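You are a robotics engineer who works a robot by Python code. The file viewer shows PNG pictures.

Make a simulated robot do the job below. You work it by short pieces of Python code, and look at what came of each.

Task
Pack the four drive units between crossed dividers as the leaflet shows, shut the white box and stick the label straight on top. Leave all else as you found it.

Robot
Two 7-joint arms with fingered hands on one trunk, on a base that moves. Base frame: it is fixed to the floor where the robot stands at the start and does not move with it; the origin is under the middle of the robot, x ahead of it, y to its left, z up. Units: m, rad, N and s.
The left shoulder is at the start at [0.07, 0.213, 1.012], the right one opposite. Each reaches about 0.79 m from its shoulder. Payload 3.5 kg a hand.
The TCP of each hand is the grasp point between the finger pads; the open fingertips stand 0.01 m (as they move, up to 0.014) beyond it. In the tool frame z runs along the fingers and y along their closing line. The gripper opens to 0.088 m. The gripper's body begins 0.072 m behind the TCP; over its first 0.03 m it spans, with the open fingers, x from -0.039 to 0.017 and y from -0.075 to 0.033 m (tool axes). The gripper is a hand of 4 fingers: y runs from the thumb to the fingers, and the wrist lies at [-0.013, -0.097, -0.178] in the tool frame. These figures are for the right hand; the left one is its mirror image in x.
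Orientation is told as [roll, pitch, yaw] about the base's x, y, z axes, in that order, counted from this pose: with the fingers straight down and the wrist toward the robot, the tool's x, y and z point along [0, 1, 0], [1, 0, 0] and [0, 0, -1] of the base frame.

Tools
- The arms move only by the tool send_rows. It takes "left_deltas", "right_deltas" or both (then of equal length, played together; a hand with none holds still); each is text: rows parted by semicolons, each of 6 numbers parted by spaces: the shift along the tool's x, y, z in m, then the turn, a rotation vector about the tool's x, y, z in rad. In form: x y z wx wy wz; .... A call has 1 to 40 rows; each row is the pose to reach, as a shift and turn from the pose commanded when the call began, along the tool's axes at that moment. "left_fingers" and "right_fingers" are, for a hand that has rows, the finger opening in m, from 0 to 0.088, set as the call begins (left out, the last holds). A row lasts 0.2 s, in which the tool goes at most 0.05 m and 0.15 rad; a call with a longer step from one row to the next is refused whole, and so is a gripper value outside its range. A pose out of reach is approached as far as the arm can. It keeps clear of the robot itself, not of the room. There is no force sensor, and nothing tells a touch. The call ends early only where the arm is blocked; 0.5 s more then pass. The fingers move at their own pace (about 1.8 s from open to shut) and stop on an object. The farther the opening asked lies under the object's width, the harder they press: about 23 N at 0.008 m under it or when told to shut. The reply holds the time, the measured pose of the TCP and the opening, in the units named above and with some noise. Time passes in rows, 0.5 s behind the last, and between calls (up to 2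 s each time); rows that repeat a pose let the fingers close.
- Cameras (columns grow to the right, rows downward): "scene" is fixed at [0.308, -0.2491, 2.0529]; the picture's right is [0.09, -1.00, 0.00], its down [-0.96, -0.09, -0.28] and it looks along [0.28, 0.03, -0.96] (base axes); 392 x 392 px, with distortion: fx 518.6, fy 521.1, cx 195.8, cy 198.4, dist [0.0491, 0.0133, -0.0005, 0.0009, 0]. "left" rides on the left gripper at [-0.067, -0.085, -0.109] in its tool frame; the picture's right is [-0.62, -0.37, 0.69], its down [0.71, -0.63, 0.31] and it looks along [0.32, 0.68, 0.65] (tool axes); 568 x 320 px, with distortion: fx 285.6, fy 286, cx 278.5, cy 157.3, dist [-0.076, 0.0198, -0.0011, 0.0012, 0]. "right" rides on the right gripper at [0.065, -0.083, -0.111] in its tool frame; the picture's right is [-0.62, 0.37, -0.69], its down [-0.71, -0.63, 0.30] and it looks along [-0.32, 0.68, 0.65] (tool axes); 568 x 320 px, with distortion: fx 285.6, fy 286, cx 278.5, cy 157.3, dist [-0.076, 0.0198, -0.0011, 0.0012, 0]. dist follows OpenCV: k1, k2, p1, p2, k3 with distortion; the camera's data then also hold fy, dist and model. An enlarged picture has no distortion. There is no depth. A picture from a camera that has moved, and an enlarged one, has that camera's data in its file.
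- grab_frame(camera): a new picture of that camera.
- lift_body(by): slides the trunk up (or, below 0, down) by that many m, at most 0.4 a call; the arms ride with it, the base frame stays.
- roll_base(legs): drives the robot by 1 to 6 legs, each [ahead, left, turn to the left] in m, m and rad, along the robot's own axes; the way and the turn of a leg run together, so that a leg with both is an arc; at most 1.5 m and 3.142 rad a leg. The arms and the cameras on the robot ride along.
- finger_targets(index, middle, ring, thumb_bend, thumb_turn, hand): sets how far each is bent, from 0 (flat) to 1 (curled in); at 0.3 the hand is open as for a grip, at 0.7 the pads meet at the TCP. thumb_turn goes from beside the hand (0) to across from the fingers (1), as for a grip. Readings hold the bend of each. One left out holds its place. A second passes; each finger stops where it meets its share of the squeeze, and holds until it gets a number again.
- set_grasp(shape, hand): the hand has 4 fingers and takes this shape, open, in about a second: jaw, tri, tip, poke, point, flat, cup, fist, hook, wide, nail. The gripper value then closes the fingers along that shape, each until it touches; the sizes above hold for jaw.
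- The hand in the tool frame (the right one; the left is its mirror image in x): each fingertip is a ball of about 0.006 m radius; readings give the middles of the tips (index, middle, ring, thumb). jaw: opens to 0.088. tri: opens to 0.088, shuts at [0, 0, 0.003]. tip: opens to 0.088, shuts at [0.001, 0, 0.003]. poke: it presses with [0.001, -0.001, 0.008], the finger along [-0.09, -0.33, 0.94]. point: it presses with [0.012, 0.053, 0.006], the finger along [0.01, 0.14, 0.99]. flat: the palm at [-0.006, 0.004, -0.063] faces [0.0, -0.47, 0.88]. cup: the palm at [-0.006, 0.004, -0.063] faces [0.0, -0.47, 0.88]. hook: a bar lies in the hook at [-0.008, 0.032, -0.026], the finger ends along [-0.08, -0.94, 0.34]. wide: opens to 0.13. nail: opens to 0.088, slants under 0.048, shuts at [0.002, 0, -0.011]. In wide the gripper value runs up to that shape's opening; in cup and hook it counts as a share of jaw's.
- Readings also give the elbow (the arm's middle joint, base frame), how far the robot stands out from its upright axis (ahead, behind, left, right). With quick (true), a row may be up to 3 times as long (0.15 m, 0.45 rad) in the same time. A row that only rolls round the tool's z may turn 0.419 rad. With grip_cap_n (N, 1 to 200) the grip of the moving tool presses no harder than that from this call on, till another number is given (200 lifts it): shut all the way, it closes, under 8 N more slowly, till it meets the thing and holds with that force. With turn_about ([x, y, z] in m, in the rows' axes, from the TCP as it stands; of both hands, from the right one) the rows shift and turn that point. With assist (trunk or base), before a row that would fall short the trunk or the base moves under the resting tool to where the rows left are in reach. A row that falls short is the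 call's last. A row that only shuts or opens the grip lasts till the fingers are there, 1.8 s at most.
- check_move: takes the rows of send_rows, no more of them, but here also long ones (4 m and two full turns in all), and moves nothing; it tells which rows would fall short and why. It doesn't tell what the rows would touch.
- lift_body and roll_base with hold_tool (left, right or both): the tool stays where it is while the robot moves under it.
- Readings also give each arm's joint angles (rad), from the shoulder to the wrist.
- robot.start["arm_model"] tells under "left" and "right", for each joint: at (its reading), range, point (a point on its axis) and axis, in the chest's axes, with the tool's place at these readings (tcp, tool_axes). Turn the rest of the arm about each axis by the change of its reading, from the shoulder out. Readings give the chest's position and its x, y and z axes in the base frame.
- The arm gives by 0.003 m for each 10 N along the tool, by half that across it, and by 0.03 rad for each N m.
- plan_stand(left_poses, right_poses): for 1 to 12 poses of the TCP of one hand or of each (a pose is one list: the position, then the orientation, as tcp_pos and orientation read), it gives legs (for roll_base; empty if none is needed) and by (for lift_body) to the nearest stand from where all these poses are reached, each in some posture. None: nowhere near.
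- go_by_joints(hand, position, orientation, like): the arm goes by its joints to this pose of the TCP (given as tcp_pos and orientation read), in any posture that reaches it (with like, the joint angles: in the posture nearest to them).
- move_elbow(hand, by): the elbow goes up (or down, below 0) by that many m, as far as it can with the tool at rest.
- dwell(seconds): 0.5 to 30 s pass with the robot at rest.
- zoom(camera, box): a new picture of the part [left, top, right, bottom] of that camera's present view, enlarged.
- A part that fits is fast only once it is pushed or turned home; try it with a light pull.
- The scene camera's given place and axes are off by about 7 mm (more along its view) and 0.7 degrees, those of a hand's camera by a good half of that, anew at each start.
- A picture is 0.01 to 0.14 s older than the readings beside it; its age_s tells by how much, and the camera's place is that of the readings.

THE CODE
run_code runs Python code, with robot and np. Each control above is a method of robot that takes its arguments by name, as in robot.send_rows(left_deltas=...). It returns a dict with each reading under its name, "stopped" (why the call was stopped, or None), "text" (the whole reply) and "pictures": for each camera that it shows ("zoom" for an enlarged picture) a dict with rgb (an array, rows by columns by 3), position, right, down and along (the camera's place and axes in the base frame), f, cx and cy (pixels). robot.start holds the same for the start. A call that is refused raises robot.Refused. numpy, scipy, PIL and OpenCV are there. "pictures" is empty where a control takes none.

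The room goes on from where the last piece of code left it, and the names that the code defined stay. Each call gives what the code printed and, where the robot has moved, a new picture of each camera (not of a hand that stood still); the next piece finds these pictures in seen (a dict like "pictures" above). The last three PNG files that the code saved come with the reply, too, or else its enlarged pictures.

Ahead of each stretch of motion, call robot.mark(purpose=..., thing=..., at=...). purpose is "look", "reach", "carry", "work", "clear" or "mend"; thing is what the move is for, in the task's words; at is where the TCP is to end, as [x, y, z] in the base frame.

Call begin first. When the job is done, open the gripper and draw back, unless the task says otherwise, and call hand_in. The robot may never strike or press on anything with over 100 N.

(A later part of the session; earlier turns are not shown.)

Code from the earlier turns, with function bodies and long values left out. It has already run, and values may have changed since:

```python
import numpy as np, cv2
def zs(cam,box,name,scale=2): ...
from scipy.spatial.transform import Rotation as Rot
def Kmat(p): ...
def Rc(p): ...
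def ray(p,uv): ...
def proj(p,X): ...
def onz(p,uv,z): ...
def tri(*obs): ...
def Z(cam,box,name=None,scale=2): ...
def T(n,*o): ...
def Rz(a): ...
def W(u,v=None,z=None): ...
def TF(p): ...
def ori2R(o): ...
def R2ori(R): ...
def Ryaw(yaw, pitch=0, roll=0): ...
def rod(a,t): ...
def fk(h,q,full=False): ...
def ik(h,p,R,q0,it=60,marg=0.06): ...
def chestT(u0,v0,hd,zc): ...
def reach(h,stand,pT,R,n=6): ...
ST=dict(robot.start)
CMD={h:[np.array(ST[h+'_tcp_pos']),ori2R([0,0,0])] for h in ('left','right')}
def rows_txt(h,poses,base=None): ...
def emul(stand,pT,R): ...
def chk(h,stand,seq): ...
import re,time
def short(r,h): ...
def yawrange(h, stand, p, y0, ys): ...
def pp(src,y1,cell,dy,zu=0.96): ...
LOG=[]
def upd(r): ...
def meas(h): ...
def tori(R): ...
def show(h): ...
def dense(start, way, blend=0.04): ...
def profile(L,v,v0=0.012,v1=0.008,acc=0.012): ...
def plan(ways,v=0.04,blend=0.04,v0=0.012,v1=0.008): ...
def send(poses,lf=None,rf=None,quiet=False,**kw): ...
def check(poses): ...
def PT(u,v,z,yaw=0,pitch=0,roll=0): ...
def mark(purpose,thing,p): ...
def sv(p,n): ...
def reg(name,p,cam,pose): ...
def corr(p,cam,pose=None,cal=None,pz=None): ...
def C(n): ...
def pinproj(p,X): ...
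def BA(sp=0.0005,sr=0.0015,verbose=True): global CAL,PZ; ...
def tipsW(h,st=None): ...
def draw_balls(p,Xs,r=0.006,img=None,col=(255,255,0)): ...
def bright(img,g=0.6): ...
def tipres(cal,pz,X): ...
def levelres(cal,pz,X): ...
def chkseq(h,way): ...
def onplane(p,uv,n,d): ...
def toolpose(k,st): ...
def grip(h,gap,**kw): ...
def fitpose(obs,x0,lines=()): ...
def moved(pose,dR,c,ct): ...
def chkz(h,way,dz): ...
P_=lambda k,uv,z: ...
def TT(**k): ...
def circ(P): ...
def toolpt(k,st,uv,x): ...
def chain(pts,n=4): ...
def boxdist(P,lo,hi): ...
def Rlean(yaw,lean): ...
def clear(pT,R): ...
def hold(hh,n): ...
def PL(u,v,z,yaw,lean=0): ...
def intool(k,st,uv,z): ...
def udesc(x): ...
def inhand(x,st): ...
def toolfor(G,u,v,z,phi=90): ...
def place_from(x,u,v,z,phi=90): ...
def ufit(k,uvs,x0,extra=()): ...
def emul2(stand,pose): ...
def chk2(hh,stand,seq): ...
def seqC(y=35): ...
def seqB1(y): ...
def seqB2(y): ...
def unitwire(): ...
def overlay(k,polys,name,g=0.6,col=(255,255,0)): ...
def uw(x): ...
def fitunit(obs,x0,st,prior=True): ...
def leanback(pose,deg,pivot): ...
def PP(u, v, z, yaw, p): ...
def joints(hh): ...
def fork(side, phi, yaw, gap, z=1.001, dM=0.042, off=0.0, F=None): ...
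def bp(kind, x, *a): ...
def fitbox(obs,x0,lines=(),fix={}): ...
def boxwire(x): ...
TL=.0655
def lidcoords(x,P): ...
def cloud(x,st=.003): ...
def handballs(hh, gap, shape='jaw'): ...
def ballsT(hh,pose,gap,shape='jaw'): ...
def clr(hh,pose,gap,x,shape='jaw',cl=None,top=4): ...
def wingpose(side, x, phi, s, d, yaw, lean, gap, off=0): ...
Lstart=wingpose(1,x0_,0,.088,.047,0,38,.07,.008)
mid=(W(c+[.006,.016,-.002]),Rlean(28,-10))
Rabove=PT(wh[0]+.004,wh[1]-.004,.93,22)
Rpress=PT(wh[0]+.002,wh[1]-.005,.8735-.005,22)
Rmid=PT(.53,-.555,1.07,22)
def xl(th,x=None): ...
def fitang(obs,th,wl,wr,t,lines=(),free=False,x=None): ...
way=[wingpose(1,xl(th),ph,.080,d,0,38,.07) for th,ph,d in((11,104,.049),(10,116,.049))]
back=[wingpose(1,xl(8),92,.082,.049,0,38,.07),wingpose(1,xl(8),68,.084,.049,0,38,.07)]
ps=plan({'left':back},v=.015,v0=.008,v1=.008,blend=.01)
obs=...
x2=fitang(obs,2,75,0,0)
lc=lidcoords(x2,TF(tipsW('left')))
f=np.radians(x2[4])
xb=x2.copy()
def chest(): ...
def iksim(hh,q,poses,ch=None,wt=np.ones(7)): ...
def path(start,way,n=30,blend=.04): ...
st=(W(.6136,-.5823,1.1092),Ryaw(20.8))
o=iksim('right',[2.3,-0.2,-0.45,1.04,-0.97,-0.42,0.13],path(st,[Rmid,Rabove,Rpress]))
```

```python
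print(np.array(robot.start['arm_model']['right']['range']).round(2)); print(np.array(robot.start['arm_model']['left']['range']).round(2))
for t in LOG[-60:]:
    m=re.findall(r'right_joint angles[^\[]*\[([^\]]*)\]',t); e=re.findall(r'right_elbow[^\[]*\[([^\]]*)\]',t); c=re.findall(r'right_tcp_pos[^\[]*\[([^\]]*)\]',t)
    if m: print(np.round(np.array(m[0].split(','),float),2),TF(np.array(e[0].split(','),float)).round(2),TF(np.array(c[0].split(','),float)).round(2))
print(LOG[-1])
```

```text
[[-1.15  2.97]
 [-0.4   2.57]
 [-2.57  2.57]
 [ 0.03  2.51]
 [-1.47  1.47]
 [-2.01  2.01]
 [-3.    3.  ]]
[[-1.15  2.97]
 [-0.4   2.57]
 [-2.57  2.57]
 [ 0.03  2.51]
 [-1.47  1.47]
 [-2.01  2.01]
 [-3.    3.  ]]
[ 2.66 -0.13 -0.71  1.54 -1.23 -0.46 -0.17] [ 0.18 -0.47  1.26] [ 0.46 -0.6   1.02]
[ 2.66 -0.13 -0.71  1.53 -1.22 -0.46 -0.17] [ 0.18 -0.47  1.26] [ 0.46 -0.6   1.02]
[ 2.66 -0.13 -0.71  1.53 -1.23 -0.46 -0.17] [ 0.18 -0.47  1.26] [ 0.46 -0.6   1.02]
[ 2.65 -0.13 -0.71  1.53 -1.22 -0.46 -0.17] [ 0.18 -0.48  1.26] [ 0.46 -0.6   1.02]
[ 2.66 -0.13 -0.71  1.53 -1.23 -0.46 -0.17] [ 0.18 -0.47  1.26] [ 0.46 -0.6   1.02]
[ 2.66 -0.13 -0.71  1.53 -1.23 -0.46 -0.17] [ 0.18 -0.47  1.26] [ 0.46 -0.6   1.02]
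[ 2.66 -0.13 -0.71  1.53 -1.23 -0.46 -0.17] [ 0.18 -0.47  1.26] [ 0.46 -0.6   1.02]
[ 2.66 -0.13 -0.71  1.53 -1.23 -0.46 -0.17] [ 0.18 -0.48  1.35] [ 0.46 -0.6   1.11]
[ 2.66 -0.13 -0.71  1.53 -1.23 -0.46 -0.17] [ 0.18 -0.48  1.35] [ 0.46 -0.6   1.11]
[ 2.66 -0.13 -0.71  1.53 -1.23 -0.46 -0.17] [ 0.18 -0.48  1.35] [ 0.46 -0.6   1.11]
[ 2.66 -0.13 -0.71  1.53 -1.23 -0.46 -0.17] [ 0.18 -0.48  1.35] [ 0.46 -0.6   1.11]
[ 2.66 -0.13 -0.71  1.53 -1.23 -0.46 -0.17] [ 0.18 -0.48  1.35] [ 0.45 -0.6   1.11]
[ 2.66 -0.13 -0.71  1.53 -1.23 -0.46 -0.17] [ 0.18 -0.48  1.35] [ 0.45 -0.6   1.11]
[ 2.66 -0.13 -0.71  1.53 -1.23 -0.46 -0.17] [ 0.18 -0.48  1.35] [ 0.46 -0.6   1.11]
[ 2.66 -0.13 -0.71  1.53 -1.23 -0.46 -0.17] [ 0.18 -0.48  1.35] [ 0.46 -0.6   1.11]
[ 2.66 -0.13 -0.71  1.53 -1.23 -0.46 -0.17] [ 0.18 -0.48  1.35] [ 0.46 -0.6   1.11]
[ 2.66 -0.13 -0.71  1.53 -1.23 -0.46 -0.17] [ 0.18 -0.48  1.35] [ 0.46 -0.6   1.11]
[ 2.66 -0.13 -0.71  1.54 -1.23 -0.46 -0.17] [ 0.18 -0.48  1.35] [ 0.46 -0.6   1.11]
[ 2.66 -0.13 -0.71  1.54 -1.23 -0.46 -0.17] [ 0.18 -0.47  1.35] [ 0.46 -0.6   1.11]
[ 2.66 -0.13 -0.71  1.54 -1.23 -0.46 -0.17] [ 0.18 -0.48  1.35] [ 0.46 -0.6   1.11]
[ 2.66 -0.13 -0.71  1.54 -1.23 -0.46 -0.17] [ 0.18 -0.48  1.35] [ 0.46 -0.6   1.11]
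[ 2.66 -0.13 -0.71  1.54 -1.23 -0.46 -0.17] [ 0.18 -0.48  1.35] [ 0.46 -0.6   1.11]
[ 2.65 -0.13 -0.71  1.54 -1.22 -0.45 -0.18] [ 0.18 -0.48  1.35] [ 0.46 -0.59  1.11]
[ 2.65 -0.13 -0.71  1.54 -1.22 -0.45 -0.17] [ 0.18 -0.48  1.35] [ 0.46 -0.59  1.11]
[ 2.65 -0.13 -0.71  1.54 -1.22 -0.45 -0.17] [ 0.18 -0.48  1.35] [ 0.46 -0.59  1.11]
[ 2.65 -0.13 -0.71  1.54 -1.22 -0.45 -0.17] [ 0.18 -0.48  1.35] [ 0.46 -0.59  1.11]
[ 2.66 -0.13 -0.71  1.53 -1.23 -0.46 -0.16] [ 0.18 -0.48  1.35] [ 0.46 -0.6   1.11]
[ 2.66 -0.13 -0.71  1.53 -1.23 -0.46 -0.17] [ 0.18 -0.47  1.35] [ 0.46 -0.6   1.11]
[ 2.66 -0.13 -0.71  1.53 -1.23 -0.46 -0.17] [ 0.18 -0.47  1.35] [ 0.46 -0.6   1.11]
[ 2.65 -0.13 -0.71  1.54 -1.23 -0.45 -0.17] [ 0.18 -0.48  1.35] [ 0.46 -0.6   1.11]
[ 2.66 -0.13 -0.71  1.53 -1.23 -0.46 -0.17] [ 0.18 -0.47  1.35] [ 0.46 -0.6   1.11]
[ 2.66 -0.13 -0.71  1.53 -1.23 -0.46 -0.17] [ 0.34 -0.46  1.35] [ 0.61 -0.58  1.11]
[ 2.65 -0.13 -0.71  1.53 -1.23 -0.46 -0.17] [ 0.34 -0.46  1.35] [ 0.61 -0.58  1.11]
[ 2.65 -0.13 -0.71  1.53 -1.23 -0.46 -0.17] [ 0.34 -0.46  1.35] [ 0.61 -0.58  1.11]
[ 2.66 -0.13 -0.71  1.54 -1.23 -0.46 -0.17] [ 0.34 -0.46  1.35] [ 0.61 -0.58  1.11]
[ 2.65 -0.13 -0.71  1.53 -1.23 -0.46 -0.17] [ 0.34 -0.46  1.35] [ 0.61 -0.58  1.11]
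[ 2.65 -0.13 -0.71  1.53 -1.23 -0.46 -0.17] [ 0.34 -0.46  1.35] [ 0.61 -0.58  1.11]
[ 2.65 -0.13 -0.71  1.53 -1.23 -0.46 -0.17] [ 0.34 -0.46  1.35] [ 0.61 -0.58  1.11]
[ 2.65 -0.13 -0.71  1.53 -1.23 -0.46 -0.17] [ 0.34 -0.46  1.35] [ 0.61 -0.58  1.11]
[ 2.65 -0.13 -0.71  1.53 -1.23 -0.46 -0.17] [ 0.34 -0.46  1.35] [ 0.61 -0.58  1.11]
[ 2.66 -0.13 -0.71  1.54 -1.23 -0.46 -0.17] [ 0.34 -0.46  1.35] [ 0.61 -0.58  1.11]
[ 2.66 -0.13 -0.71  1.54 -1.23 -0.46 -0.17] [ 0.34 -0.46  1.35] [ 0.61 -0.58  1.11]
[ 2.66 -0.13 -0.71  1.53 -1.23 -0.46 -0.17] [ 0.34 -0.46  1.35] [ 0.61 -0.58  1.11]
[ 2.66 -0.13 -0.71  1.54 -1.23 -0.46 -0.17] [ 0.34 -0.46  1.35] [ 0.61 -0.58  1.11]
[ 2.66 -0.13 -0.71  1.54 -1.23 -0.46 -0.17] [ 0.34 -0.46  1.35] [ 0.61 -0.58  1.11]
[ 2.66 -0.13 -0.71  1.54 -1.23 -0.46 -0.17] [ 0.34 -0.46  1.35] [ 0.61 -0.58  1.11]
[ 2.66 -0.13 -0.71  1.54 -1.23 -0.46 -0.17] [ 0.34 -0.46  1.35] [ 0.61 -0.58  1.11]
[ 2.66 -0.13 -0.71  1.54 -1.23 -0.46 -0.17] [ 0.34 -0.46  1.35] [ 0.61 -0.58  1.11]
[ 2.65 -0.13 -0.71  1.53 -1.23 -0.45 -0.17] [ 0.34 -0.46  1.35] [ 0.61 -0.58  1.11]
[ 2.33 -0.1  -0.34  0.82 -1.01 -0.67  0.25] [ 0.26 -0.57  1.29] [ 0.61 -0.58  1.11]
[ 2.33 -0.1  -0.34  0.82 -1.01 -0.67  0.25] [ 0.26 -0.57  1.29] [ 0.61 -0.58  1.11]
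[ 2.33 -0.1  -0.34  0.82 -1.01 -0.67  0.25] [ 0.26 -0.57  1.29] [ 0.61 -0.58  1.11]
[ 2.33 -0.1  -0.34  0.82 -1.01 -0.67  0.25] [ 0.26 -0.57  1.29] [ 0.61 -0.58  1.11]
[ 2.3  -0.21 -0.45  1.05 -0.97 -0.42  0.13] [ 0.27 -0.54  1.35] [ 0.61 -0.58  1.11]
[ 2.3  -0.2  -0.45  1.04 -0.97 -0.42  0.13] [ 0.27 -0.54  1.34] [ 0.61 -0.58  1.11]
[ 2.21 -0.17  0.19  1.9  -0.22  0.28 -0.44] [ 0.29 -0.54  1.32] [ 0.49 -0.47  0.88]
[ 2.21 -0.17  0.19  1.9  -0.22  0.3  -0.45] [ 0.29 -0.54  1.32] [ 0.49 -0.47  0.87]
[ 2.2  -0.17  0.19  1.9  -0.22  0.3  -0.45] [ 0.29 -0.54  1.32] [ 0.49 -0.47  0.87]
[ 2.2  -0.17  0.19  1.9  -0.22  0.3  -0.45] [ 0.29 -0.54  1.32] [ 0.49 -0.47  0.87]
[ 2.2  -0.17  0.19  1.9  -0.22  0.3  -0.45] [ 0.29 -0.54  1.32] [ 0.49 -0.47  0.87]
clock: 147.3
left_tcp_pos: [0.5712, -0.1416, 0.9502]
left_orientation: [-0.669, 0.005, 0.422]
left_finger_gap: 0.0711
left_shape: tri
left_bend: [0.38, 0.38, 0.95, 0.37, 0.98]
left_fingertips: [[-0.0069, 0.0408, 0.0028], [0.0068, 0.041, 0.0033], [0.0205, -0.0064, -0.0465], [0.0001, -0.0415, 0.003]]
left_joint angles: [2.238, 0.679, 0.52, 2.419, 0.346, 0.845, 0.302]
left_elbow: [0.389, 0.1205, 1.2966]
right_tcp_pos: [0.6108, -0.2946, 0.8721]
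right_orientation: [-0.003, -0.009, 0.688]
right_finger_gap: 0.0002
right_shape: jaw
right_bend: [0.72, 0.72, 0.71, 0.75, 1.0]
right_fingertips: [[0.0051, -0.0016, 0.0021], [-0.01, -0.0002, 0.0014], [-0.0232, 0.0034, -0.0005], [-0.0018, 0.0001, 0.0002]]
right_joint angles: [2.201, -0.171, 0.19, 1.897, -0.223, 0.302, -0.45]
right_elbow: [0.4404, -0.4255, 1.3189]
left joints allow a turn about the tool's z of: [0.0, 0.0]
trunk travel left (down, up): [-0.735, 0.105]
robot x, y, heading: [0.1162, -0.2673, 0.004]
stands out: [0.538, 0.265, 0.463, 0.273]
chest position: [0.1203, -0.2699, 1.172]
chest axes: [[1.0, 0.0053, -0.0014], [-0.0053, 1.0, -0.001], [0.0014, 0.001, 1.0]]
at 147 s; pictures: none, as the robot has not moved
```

```python
RNG=np.array(robot.start['arm_model']['right']['range'])
def iksim(hh,q,poses,ch=None):
    c,Rch=ch or chest(); q=np.array(q,float); out=[]
    lo=RNG[:,0]+.22; hi=RNG[:,1]-np.array([.22,.22,.22,.08,.22,.22,.22])
    for p,R in poses:
        pt=Rch.T@(p-c); Rt=Rch.T@R
        for it in range(10):
            pp,RR,pts_,ax=fk(hh,q,True)
            e=np.r_[pt-pp,Rot.from_matrix(Rt@RR.T).as_rotvec()]
            J=np.vstack([np.cross(ax,pp-pts_).T,ax.T])
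            Jp=J.T@np.linalg.inv(J@J.T+1e-5*np.eye(6)); n=np.linalg.svd(J)[2][-1]
            g=np.clip(q,lo,hi)-q; m=g!=0
            q=q+Jp@e+(n*np.clip((n[m]@g[m])/(n[m]@n[m]+.02),-.05,.05) if m.any() else 0)
        out.append((q.copy(),TF(c+fk(hh,q,True)[2]@Rch.T)))
    return out
def flappose(x,th,psi,p,l=.047,lat=-.025,back=0,yaw=0):
    x=np.array(x,float); x[3]=th; x[6]=psi
    P=bp('t',x,l,lat); R=PP(0,0,0,x[2]+yaw,p)[1]
    return (W(P)-R@np.array([-.002,0,.003+back]),R)
Rup=PT(.478,-.47,1.0,18); Rover=PP(.545,-.45,1.145,9,20)
Fpre=flappose(xb,1.3,0,15,back=.045); Fg=flappose(xb,1.3,0,15)
arc=[flappose(xb,th,ps_,p_) for th,ps_,p_ in((3,10,24),(2,30,38),(0,50,51),(-4,75,65),(-8,100,77))]
unw=[flappose(xb,-3,78,66),flappose(xb,1,58,56)]
out=flappose(xb,1,58,48,back=.045)
xr=xb.copy(); xr[6]=56
for lean,yaw in((20,0),(28,0),(20,10),(25,15)):
    Rw0=wingpose(-1,xr,0,.084,.049,yaw,lean,.07,.008); Rw_up=(Rw0[0]+[0,0,.10],Rw0[1])
    wr=[wingpose(-1,xl(th),ph,.084,d,yaw,lean,.07) for th,ph,d in((1,2,.049),(10,15,.049),(17,45,.047),(17,68,.046),(15,92,.045))]
    low=[wingpose(-1,xl(th),93,.12,.035,yaw,lean,.07) for th in(5,25,45,57)]
    segs=[[Rup,Rover,Fpre,Fg],arc,unw,[out,Rw_up,Rw0],wr,low]
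    q=ST['right_joint angles']; st=CMD['right']; print('lean',lean,'yaw',yaw)
    for sg in segs:
        o=iksim('right',q,path(st,sg,20)); q=o[-1][0]; st=sg[-1]
        print('  ',q.round(2),'min v elbow/J5/J6',np.min([j[3:6,1] for _,j in o],0).round(3),'elbow',o[-1][1][3].round(2),'J5',o[-1][1][4].round(2))
print(chkseq('right',[Rup,Rover,Fpre,Fg]+arc+unw+[out,Rw_up,Rw0]+wr+low))
```

```text
lean 20 yaw 0
   [ 2.52 -0.1   0.51  1.64  0.17  0.02 -0.13] min v elbow/J5/J6 [-0.557 -0.534 -0.515] elbow [ 0.23 -0.53  1.4 ] J5 [ 0.41 -0.47  1.28]
   [ 1.94 -0.22  0.45  1.78  0.72  1.84  0.41] min v elbow/J5/J6 [-0.544 -0.536 -0.478] elbow [ 0.32 -0.52  1.25] J5 [ 0.38 -0.45  1.05]
   [ 2.32 -0.18  0.21  2.06 -0.67  1.33 -0.67] min v elbow/J5/J6 [-0.533 -0.525 -0.479] elbow [ 0.27 -0.53  1.35] J5 [ 0.35 -0.52  1.14]
   [ 2.01  0.35  0.59  1.34  0.08 -0.33 -0.53] min v elbow/J5/J6 [-0.682 -0.652 -0.642] elbow [ 0.26 -0.68  1.27] J5 [ 0.46 -0.65  1.16]
   [ 2.14  0.47  0.56  1.8   0.1  -0.04 -0.53] min v elbow/J5/J6 [-0.708 -0.659 -0.645] elbow [ 0.23 -0.7   1.3 ] J5 [ 0.39 -0.63  1.16]
   [ 2.13  0.58  0.48  1.99  0.05  0.12 -0.64] min v elbow/J5/J6 [-0.727 -0.645 -0.615] elbow [ 0.21 -0.73  1.29] J5 [ 0.34 -0.64  1.13]
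lean 28 yaw 0
   [ 2.52 -0.1   0.51  1.64  0.17  0.02 -0.13] min v elbow/J5/J6 [-0.557 -0.534 -0.515] elbow [ 0.23 -0.53  1.4 ] J5 [ 0.41 -0.47  1.28]
   [ 1.94 -0.22  0.45  1.78  0.72  1.84  0.41] min v elbow/J5/J6 [-0.544 -0.536 -0.478] elbow [ 0.32 -0.52  1.25] J5 [ 0.38 -0.45  1.05]
   [ 2.32 -0.18  0.21  2.06 -0.67  1.33 -0.67] min v elbow/J5/J6 [-0.533 -0.525 -0.479] elbow [ 0.27 -0.53  1.35] J5 [ 0.35 -0.52  1.14]
   [ 1.95  0.39  0.6   1.28 -0.04 -0.42 -0.47] min v elbow/J5/J6 [-0.69  -0.676 -0.664] elbow [ 0.26 -0.69  1.25] J5 [ 0.45 -0.68  1.15]
   [ 2.1   0.52  0.54  1.75 -0.02 -0.13 -0.52] min v elbow/J5/J6 [-0.72  -0.683 -0.667] elbow [ 0.22 -0.72  1.28] J5 [ 0.38 -0.66  1.14]
   [ 2.09  0.63  0.46  1.94 -0.07  0.01 -0.64] min v elbow/J5/J6 [-0.739 -0.669 -0.636] elbow [ 0.2  -0.74  1.27] J5 [ 0.34 -0.67  1.11]
lean 20 yaw 10
   [ 2.52 -0.1   0.51  1.64  0.17  0.02 -0.13] min v elbow/J5/J6 [-0.557 -0.534 -0.515] elbow [ 0.23 -0.53  1.4 ] J5 [ 0.41 -0.47  1.28]
   [ 1.94 -0.22  0.45  1.78  0.72  1.84  0.41] min v elbow/J5/J6 [-0.544 -0.536 -0.478] elbow [ 0.32 -0.52  1.25] J5 [ 0.38 -0.45  1.05]
   [ 2.32 -0.18  0.21  2.06 -0.67  1.33 -0.67] min v elbow/J5/J6 [-0.533 -0.525 -0.479] elbow [ 0.27 -0.53  1.35] J5 [ 0.35 -0.52  1.14]
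   [ 2.03  0.37  0.67  1.45  0.23 -0.14 -0.42] min v elbow/J5/J6 [-0.683 -0.629 -0.618] elbow [ 0.26 -0.68  1.28] J5 [ 0.45 -0.63  1.17]
   [ 2.13  0.49  0.65  1.88  0.25  0.14 -0.38] min v elbow/J5/J6 [-0.711 -0.636 -0.622] elbow [ 0.23 -0.7   1.3 ] J5 [ 0.38 -0.61  1.16]
   [ 2.11  0.59  0.58  2.07  0.19  0.31 -0.47] min v elbow/J5/J6 [-0.73  -0.622 -0.591] elbow [ 0.21 -0.73  1.28] J5 [ 0.33 -0.62  1.13]
lean 25 yaw 15
   [ 2.52 -0.1   0.51  1.64  0.17  0.02 -0.13] min v elbow/J5/J6 [-0.557 -0.534 -0.515] elbow [ 0.23 -0.53  1.4 ] J5 [ 0.41 -0.47  1.28]
   [ 1.94 -0.22  0.45  1.78  0.72  1.84  0.41] min v elbow/J5/J6 [-0.544 -0.536 -0.478] elbow [ 0.32 -0.52  1.25] J5 [ 0.38 -0.45  1.05]
   [ 2.32 -0.18  0.21  2.06 -0.67  1.33 -0.67] min v elbow/J5/J6 [-0.533 -0.525 -0.479] elbow [ 0.27 -0.53  1.35] J5 [ 0.35 -0.52  1.14]
   [ 2.01  0.41  0.7   1.49  0.22 -0.09 -0.34] min v elbow/J5/J6 [-0.691 -0.633 -0.619] elbow [ 0.25 -0.69  1.27] J5 [ 0.44 -0.63  1.16]
   [ 2.1   0.53  0.68  1.91  0.24  0.2  -0.31] min v elbow/J5/J6 [-0.721 -0.641 -0.623] elbow [ 0.22 -0.71  1.29] J5 [ 0.37 -0.61  1.15]
   [ 2.07  0.64  0.6   2.09  0.17  0.36 -0.42] min v elbow/J5/J6 [-0.74  -0.627 -0.592] elbow [ 0.2  -0.74  1.27] J5 [ 0.32 -0.63  1.12]
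ok
at 147 s; pictures: scene
```

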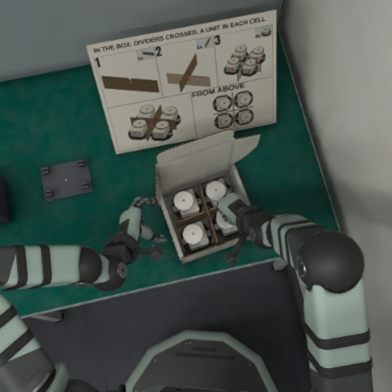

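```python
Rup=PT(.485,-.468,.97,18); Rover=PP(.535,-.45,1.135,9,17)
Loff=wingpose(1,xl(2),45,.086,.056,0,36,.07,.006)
ps=plan({'right':[Rup,Rover,Fpre,Fg],'left':[Loff]},v=.04,v0=.012,v1=.007,blend=.05)
cl=cloud(xb)
print(len(ps['right']),check(ps),[clr('right',b,min(.045,.0098*(i+1)),xb,'jaw',cl,1)[0] for i,b in enumerate(ps['right'])])
mark('reach','white box: tuck flap',Fg[0])
r=send(ps,rf=.04,grip_cap_n=12)
print(joints('right').round(3)); print(lidcoords(xb,TF(tipsW('right'))))
reg('S50',Z('scene',[115,105,275,265],'s.png',2),'scene',None)
reg('L50',Z('left',[190,0,568,320],'l.png',2),'left','L50')
reg('R50',Z('right',[0,0,400,320],'r.png',2),'right','R50')
```

```text
13 ['ok', 'ok'] [(27, 'thumb', 'box'), (35, 'thumb', 'box'), (55, 'thumb', 'box'), (67, 'ring', 'lid'), (59, 'ring', 'lid'), (49, 'ring', 't'), (41, 'ring', 't'), (42, 'middle', 't'), (30, 'index', 't'), (23, 'index', 't'), (17, 'index', 't'), (18, 'ring', 't'), (20, 'index', 't')]
rows 13 clock 151.1
right T [ 0.6059 -0.4383  1.0904] rpy [ -0.1 -14.8   6.7] gap 0.0373 | err mm [-0.7 -0.5 -1.4] deg [-0.1  0.2 -0.1] | elbow [ 0.222 -0.504  1.4  ] q [ 2.58 -0.2   0.38  1.66  0.03  0.02 -0.03]
left T [ 0.5188 -0.2825  0.9581] rpy [-36.3   0.1   6.6] gap 0.0721 | err mm [-0.9 -0.3  2.3] deg [-0.3  0.  -0.2] | elbow [0.388 0.029 1.301] q [2.32 0.79 0.47 2.41 0.36 0.74 0.19]
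[[ 0.056 -0.451  1.173]
 [ 0.036 -0.515  1.173]
 [ 0.085 -0.512  1.247]
 [ 0.224 -0.501  1.402]
 [ 0.412 -0.472  1.285]
 [ 0.468 -0.465  1.239]
 [ 0.511 -0.46   1.205]]
[[ 0.2199 -0.0174 -0.0251]
 [ 0.2207 -0.0326 -0.0249]
 [ 0.2238 -0.0461 -0.0229]
 [ 0.2096 -0.0229  0.0268]]
at 151 s; pictures: scene, right, left, s.png, l.png, r.png
```

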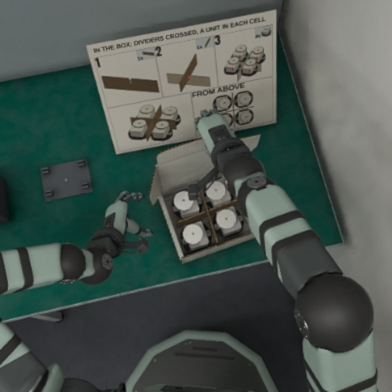

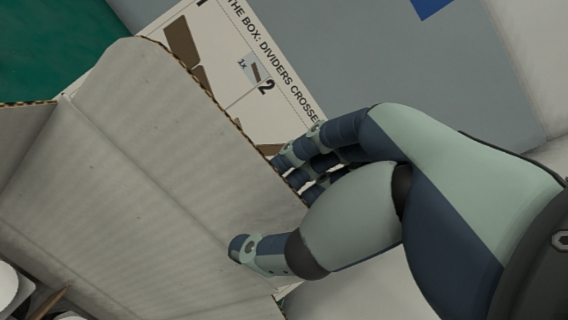

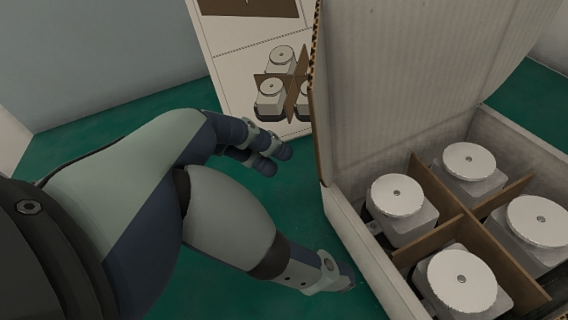

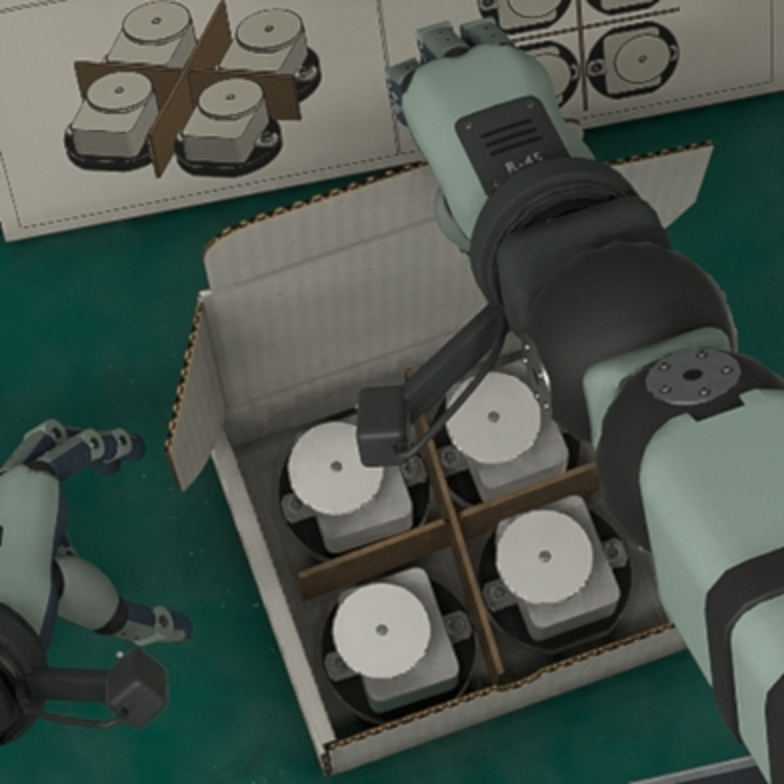

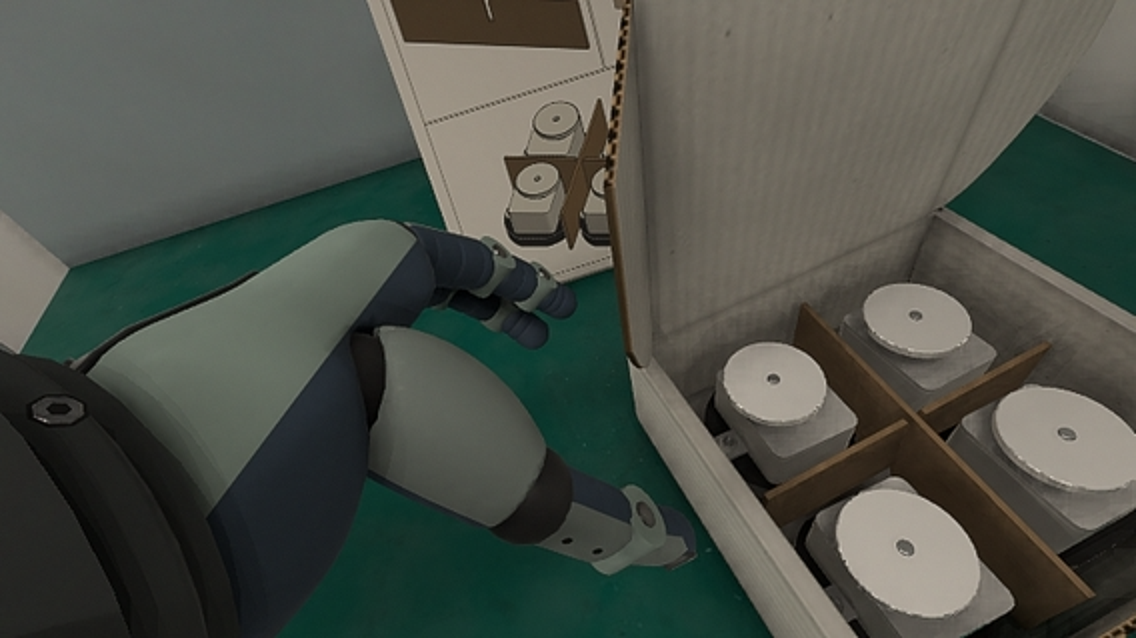

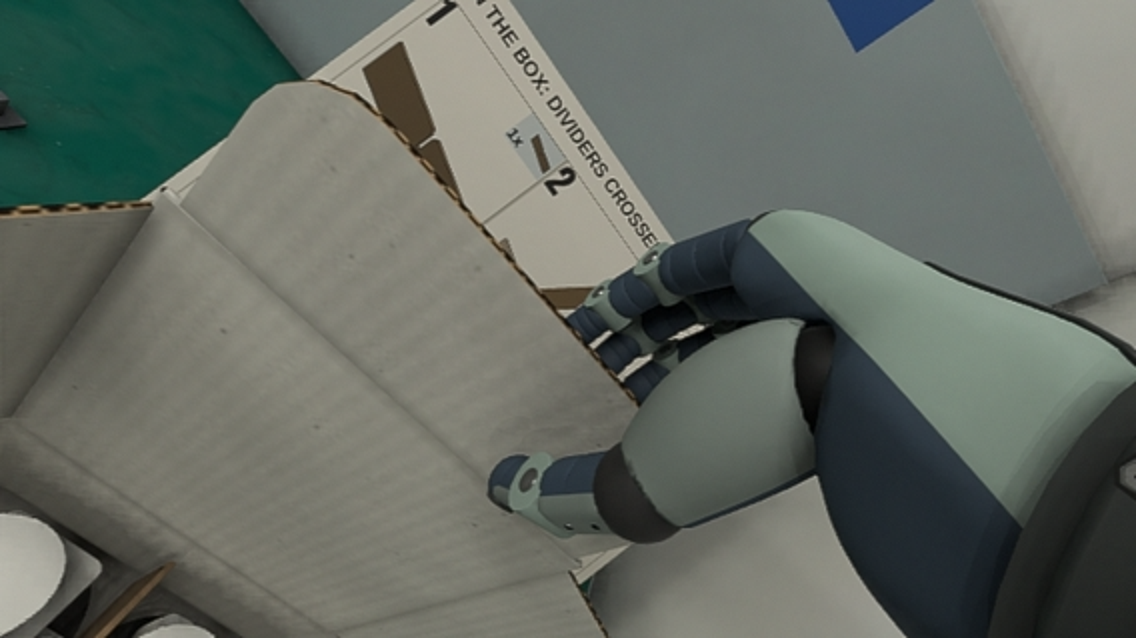

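```python
obs=[('S50','BRt',(581,286)),('S50','lidL',(200,293)),('S50','wLt',(168,449)),('S50','wLc',(181,487)),('S50','wRt',(713,142)),('L50','wLt',(609,180)),('L50','wLc',(632,360)),('L50','BRt',(944,207)),('R50','lidL',(166,190))]
lines=[('R50',('t',TL,.05),('t',TL,-.05),(440,180)),('R50',('t',TL,.05),('t',TL,-.05),(615,378)),('R50',('t',0,.05),('t',0,-.05),(330,340))]
x3=fitang(obs,1.3,56,0,0,lines,free=True)
overlay('R50',boxwire(x3),'r.png',.9)
```

```text
res [ 4.  0.  0. -3.  4. -0.  5.  5. -0.  0. -2.  5. -2. -7. -1.  2. -1.  0. -0.  0.  1.]
hinge 0.6061 -0.4146 yaw 7.4 | lid -0.0 wL 57.8 wR 2.1 tuck 2.0
at 151 s; pictures: r.png
```

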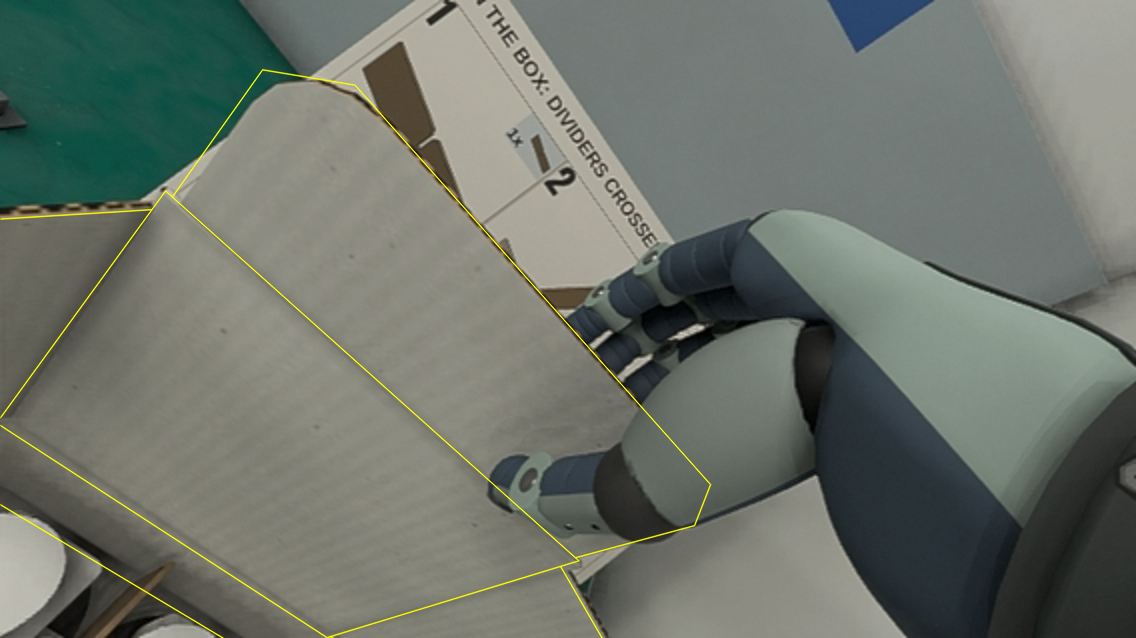

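```python
xb[:3]=(.6085,-.4143,6.9); xb[3:]=(1,57.8,0,1)
arc=[flappose(xb,th,ps_,p_) for th,ps_,p_ in((3,10,24),(1,30,37),(-3,50,48),(-9,75,58),(-15,102,68))]
ps=plan({'right':arc},v=.022,v0=.008,v1=.008,blend=.02); print(len(ps['right']),check(ps))
for pz,(th,ps_) in zip(arc,((3,10),(1,30),(-3,50),(-9,75),(-15,102))):
    x_=xb.copy(); x_[3]=th; x_[6]=ps_; A,ra,_=ballsT('left',meas('left'),.07,'tri');B,rb,_=ballsT('right',pz,.003)
    print([c_ for c_ in clr('right',pz,.003,x_,top=12) if c_[2]!='t'][:2],(np.linalg.norm(A[:,None]-B,axis=2)-ra[:,None]-rb).min().round(3))
mark('work','white box: crease the tuck flap',arc[-1][0])
grip('right',0.0,grip_cap_n=12)
```

```text
15 ['ok']
[(40, 'thumb', 'lid'), (44, 'index', 'lid')] 0.095
[(40, 'thumb', 'lid'), (43, 'index', 'lid')] 0.079
[(41, 'thumb', 'lid'), (42, 'index', 'lid')] 0.074
[(40, 'index', 'lid'), (40, 'middle', 'lid')] 0.079
[(38, 'index', 'lid'), (38, 'middle', 'lid')] 0.086
clock 152.8 None
right T [ 0.6062 -0.4385  1.0907] rpy [ -0.1 -14.8   6.8] gap 0.0015 | err mm [-0.4 -0.7 -1.1] deg [-0.1  0.2  0. ] | elbow [ 0.222 -0.504  1.4  ] q [ 2.58 -0.2   0.38  1.66  0.03  0.02 -0.03]
[[0.0052, 0.003, 0.0031], [-0.0092, 0.0046, 0.0019], [-0.0236, 0.003, 0.0006], [-0.0002, -0.0092, 0.0026]] [0.7, 0.71, 0.7, 0.68, 1.0]
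at 153 s; pictures: scene, right
```

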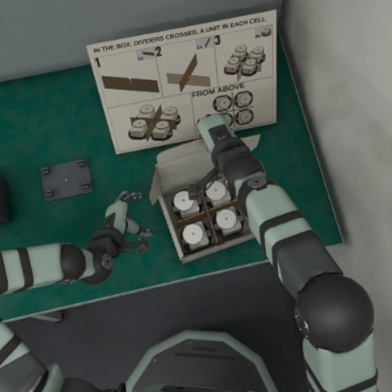

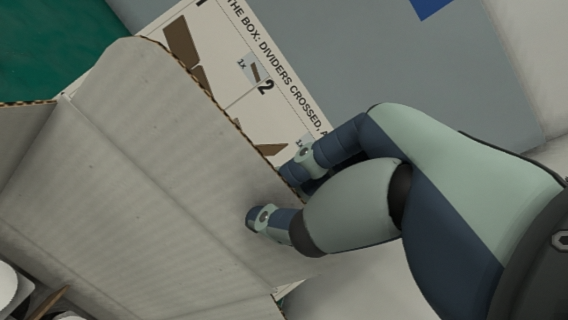

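```python
def flappose(x,th,psi,p,l=.047,lat=-.025,back=0,yaw=0,y=-.003):
    x=np.array(x,float); x[3]=th; x[6]=psi
    P=bp('t',x,l,lat); R=PP(0,0,0,x[2]+yaw,p)[1]
    return (W(P)-R@np.array([-.002,y,.003+back]),R)
arc=[flappose(xb,th,ps_,p_) for th,ps_,p_ in((3,12,24),(1,32,37),(-3,55,49))]
ps=plan({'right':arc},v=.022,v0=.008,v1=.012,blend=.02)
r=send(ps); print(ST['right_fingertips'])
reg('S51',Z('scene',[115,105,275,265],'s.png',2),'scene',None)
reg('L51',Z('left',[190,0,568,320],'l.png',2),'left','L51')
reg('R51',Z('right',[0,0,400,320],'r.png',2),'right','R51')
```

```text
rows 10 clock 155.3
right T [ 0.582  -0.4402  1.0794] rpy [ -0.4 -49.6   7.1] gap 0.0003 | err mm [-1.   0.3  4.5] deg [-0.2 -0.6 -0.1] | elbow [ 0.245 -0.52   1.375] q [ 2.46 -0.17  0.37  2.04 -0.04  1.1  -0.15]
[[0.0052, 0.0033, 0.005], [-0.0092, 0.0046, 0.0019], [-0.0236, 0.0039, 0.0008], [0.0006, -0.008, 0.0017]]
at 155 s; pictures: scene, right, s.png, l.png, r.png
```

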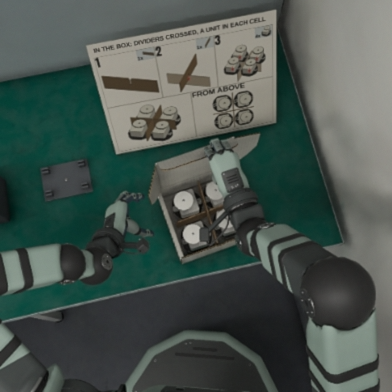

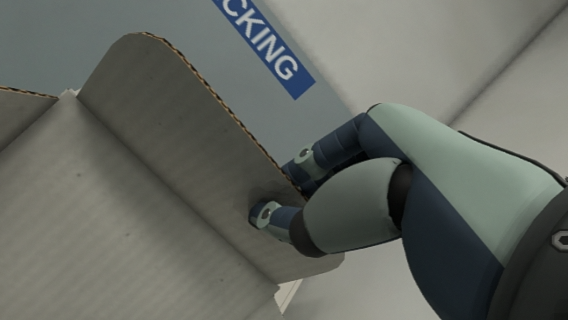

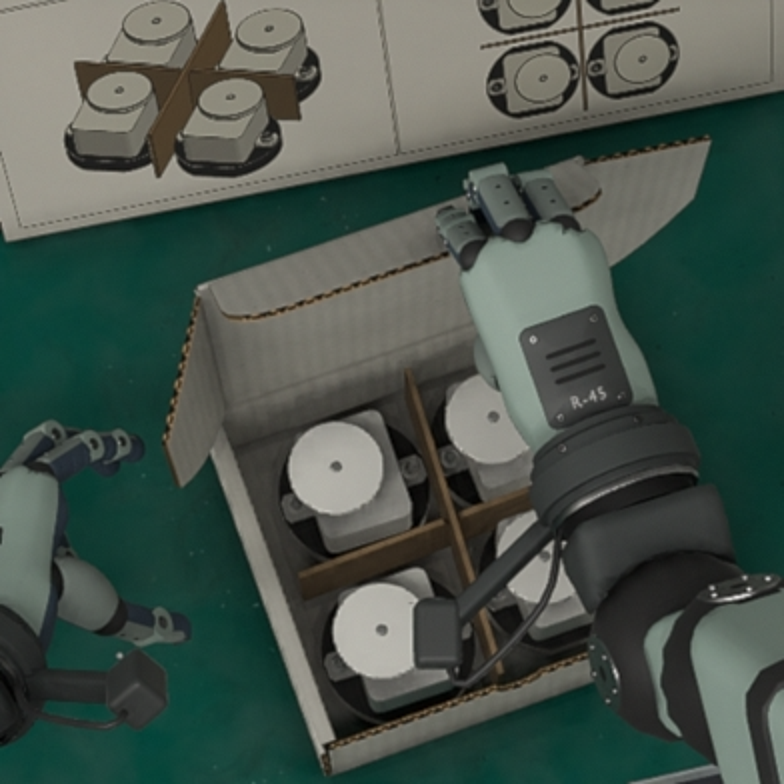

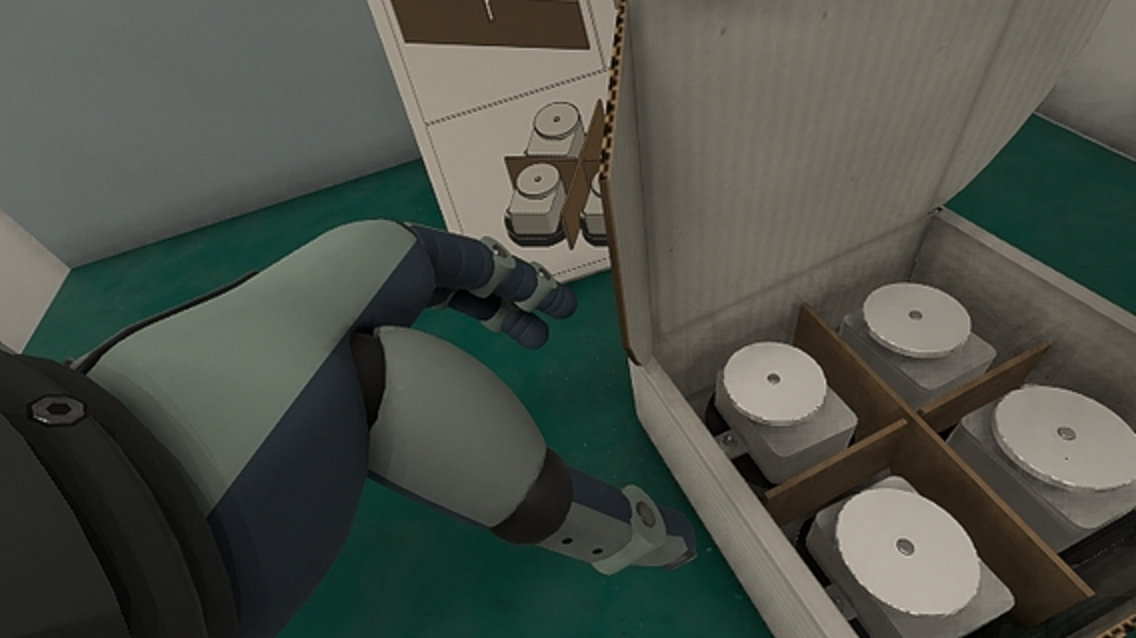

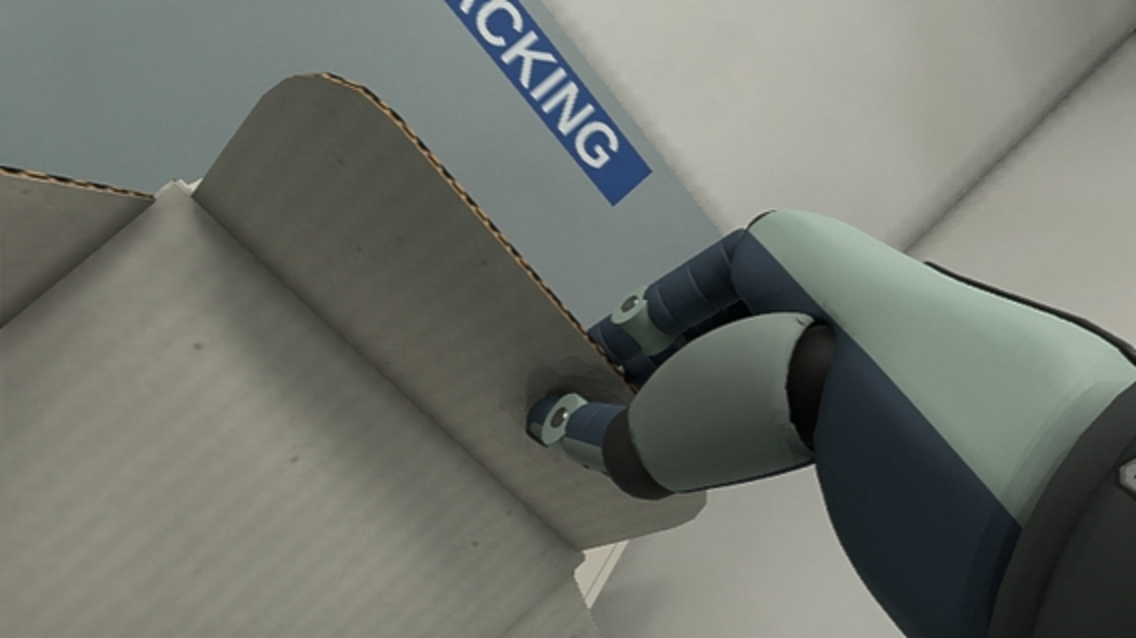

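```python
obs=[('S51','lidL',(197,287)),('S51','lidR',(583,157)),('S51','wRt',(711,137)),('R51','lidL',(178,186))]
TE=(('t',TL,.05),('t',TL,-.05)); TC=(('t',0,.05),('t',0,-.05))
lines=[('R51',*TE,(440,172)),('R51',*TE,(590,340)),('R51',*TC,(350,345)),('S51',*TE,(280,308)),('S51',*TE,(420,264))]
x3=fitang(obs,0,57,0,40,lines)
overlay('R51',boxwire(x3),'r.png',.9)
def flapcoords(x,P):
    o=bp('t',x,0,0); S=bp('t',x,1,0)-o; Y=bp('t',x,0,1)-o; N=np.cross(S,Y); return np.array([(P-o)@S,(P-o)@Y,(P-o)@N]).T
print(flapcoords(x3,TF(tipsW('right'))))
```

```text
res [  3.  -0.   1.  -0.   0.  -0. -13.   1.  -2.  -4.  -8.   1.   5.]
hinge 0.6072 -0.4148 yaw 6.9 | lid 0.0 wL 57.0 wR -0.6 tuck 36.0
[[ 0.0426 -0.017  -0.0038]
 [ 0.0459 -0.0314 -0.0044]
 [ 0.0469 -0.0458 -0.0035]
 [ 0.0431 -0.0216  0.0079]]
at 155 s; pictures: r.png
```

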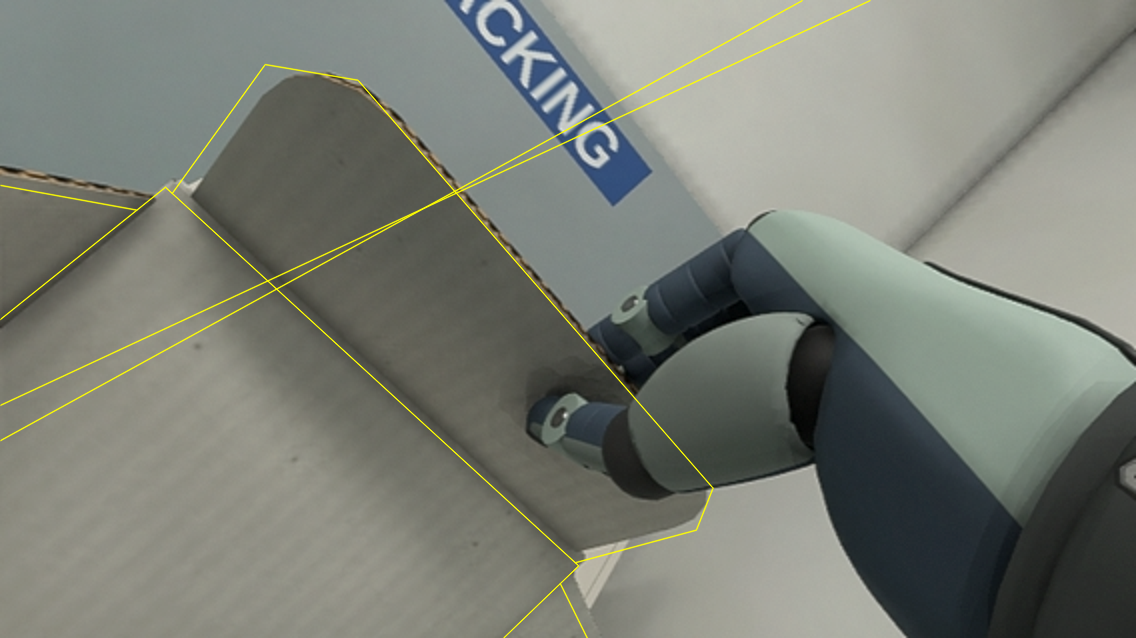

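```python
arc=[flappose(xb,th,ps_,p_,l=.044) for th,ps_,p_ in((-7,78,58),(-13,103,69))]
ps=plan({'right':arc},v=.016,v0=.01,v1=.006,blend=.02)
r=send(ps); print(ST['right_fingertips'])
reg('S52',Z('scene',[115,105,275,265],'s.png',2),'scene',None)
reg('L52',Z('left',[190,0,568,320],'l.png',2),'left','L52')
reg('R52',Z('right',[0,0,400,320],'r.png',2),'right','R52')
```

```text
!! stopped in row 1 (right hand): the arm was blocked; the commanded pose is now the measured one clock: 157.1
left_tcp_pos: [0.5785, -0.1107, 0.9578]
left_orientation: [-0.633, -0.001, 0.424]
left_finger_gap: 0.0721
left_shape: tri
left_bend: [0.38, 0.38, 0.95, 0.37, 0.98]
left_fingertips: [[-0.0078, 0.0409, 0.0047], [0.0068, 0.041, 0.0033], [0.0205, -0.0064, -0.0465], [0.0001, -0.0415, 0.003]]
left_joint angles: [2.323, 0.794, 0.469, 2.405, 0.36, 0.74, 0.188]
left_elbow: [0.3609, 0.1469, 1.3017]
right_tcp_pos: [0.6872, -0.2407, 1.0802]
right_orientation: [-0.013, -0.861, 0.433]
right_finger_gap: 0.0004
right_shape: jaw
right_bend: [0.7, 0.71, 0.71, 0.68, 1.0]
right_fingertips: [[0.0052, 0.0033, 0.005], [-0.0097, 0.0032, 0.0024], [-0.0238, 0.0031, 0.0002], [0.0002, -0.009, 0.0022]]
right_joint angles: [2.039, 0.405, 0.862, 2.047, -0.187, 1.068, -1.105]
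right_elbow: [0.4471, -0.5758, 1.2794]
right joints allow a turn about the tool's z of: [1.396, -2.618]
trunk travel left (down, up): [-0.735, 0.105]
robot x, y, heading: [0.1161, -0.2672, 0.004]
stands out: [0.591, 0.265, 0.49, 0.378]
chest position: [0.1197, -0.2688, 1.1713]
chest axes: [[1.0, 0.0053, -0.002], [-0.0053, 1.0, -0.0013], [0.002, 0.0013, 1.0]]
stopped in row 1 (right hand): the arm was blocked; the commanded pose is now the measured one
rows 8 clock 157.1
right T [ 0.5816 -0.438   1.0802] rpy [ -0.7 -49.3   7.1] gap 0.0004 | err mm [-22.2  -0.   38.7] deg [-2.8 19.5 -0.4] | elbow [ 0.251 -0.684  1.279] q [ 2.04  0.4   0.86  2.05 -0.19  1.07 -1.1 ]
[[0.0052, 0.0033, 0.005], [-0.0097, 0.0032, 0.0024], [-0.0238, 0.0031, 0.0002], [0.0002, -0.009, 0.0022]]
at 157 s; pictures: scene, s.png, l.png, r.png
```

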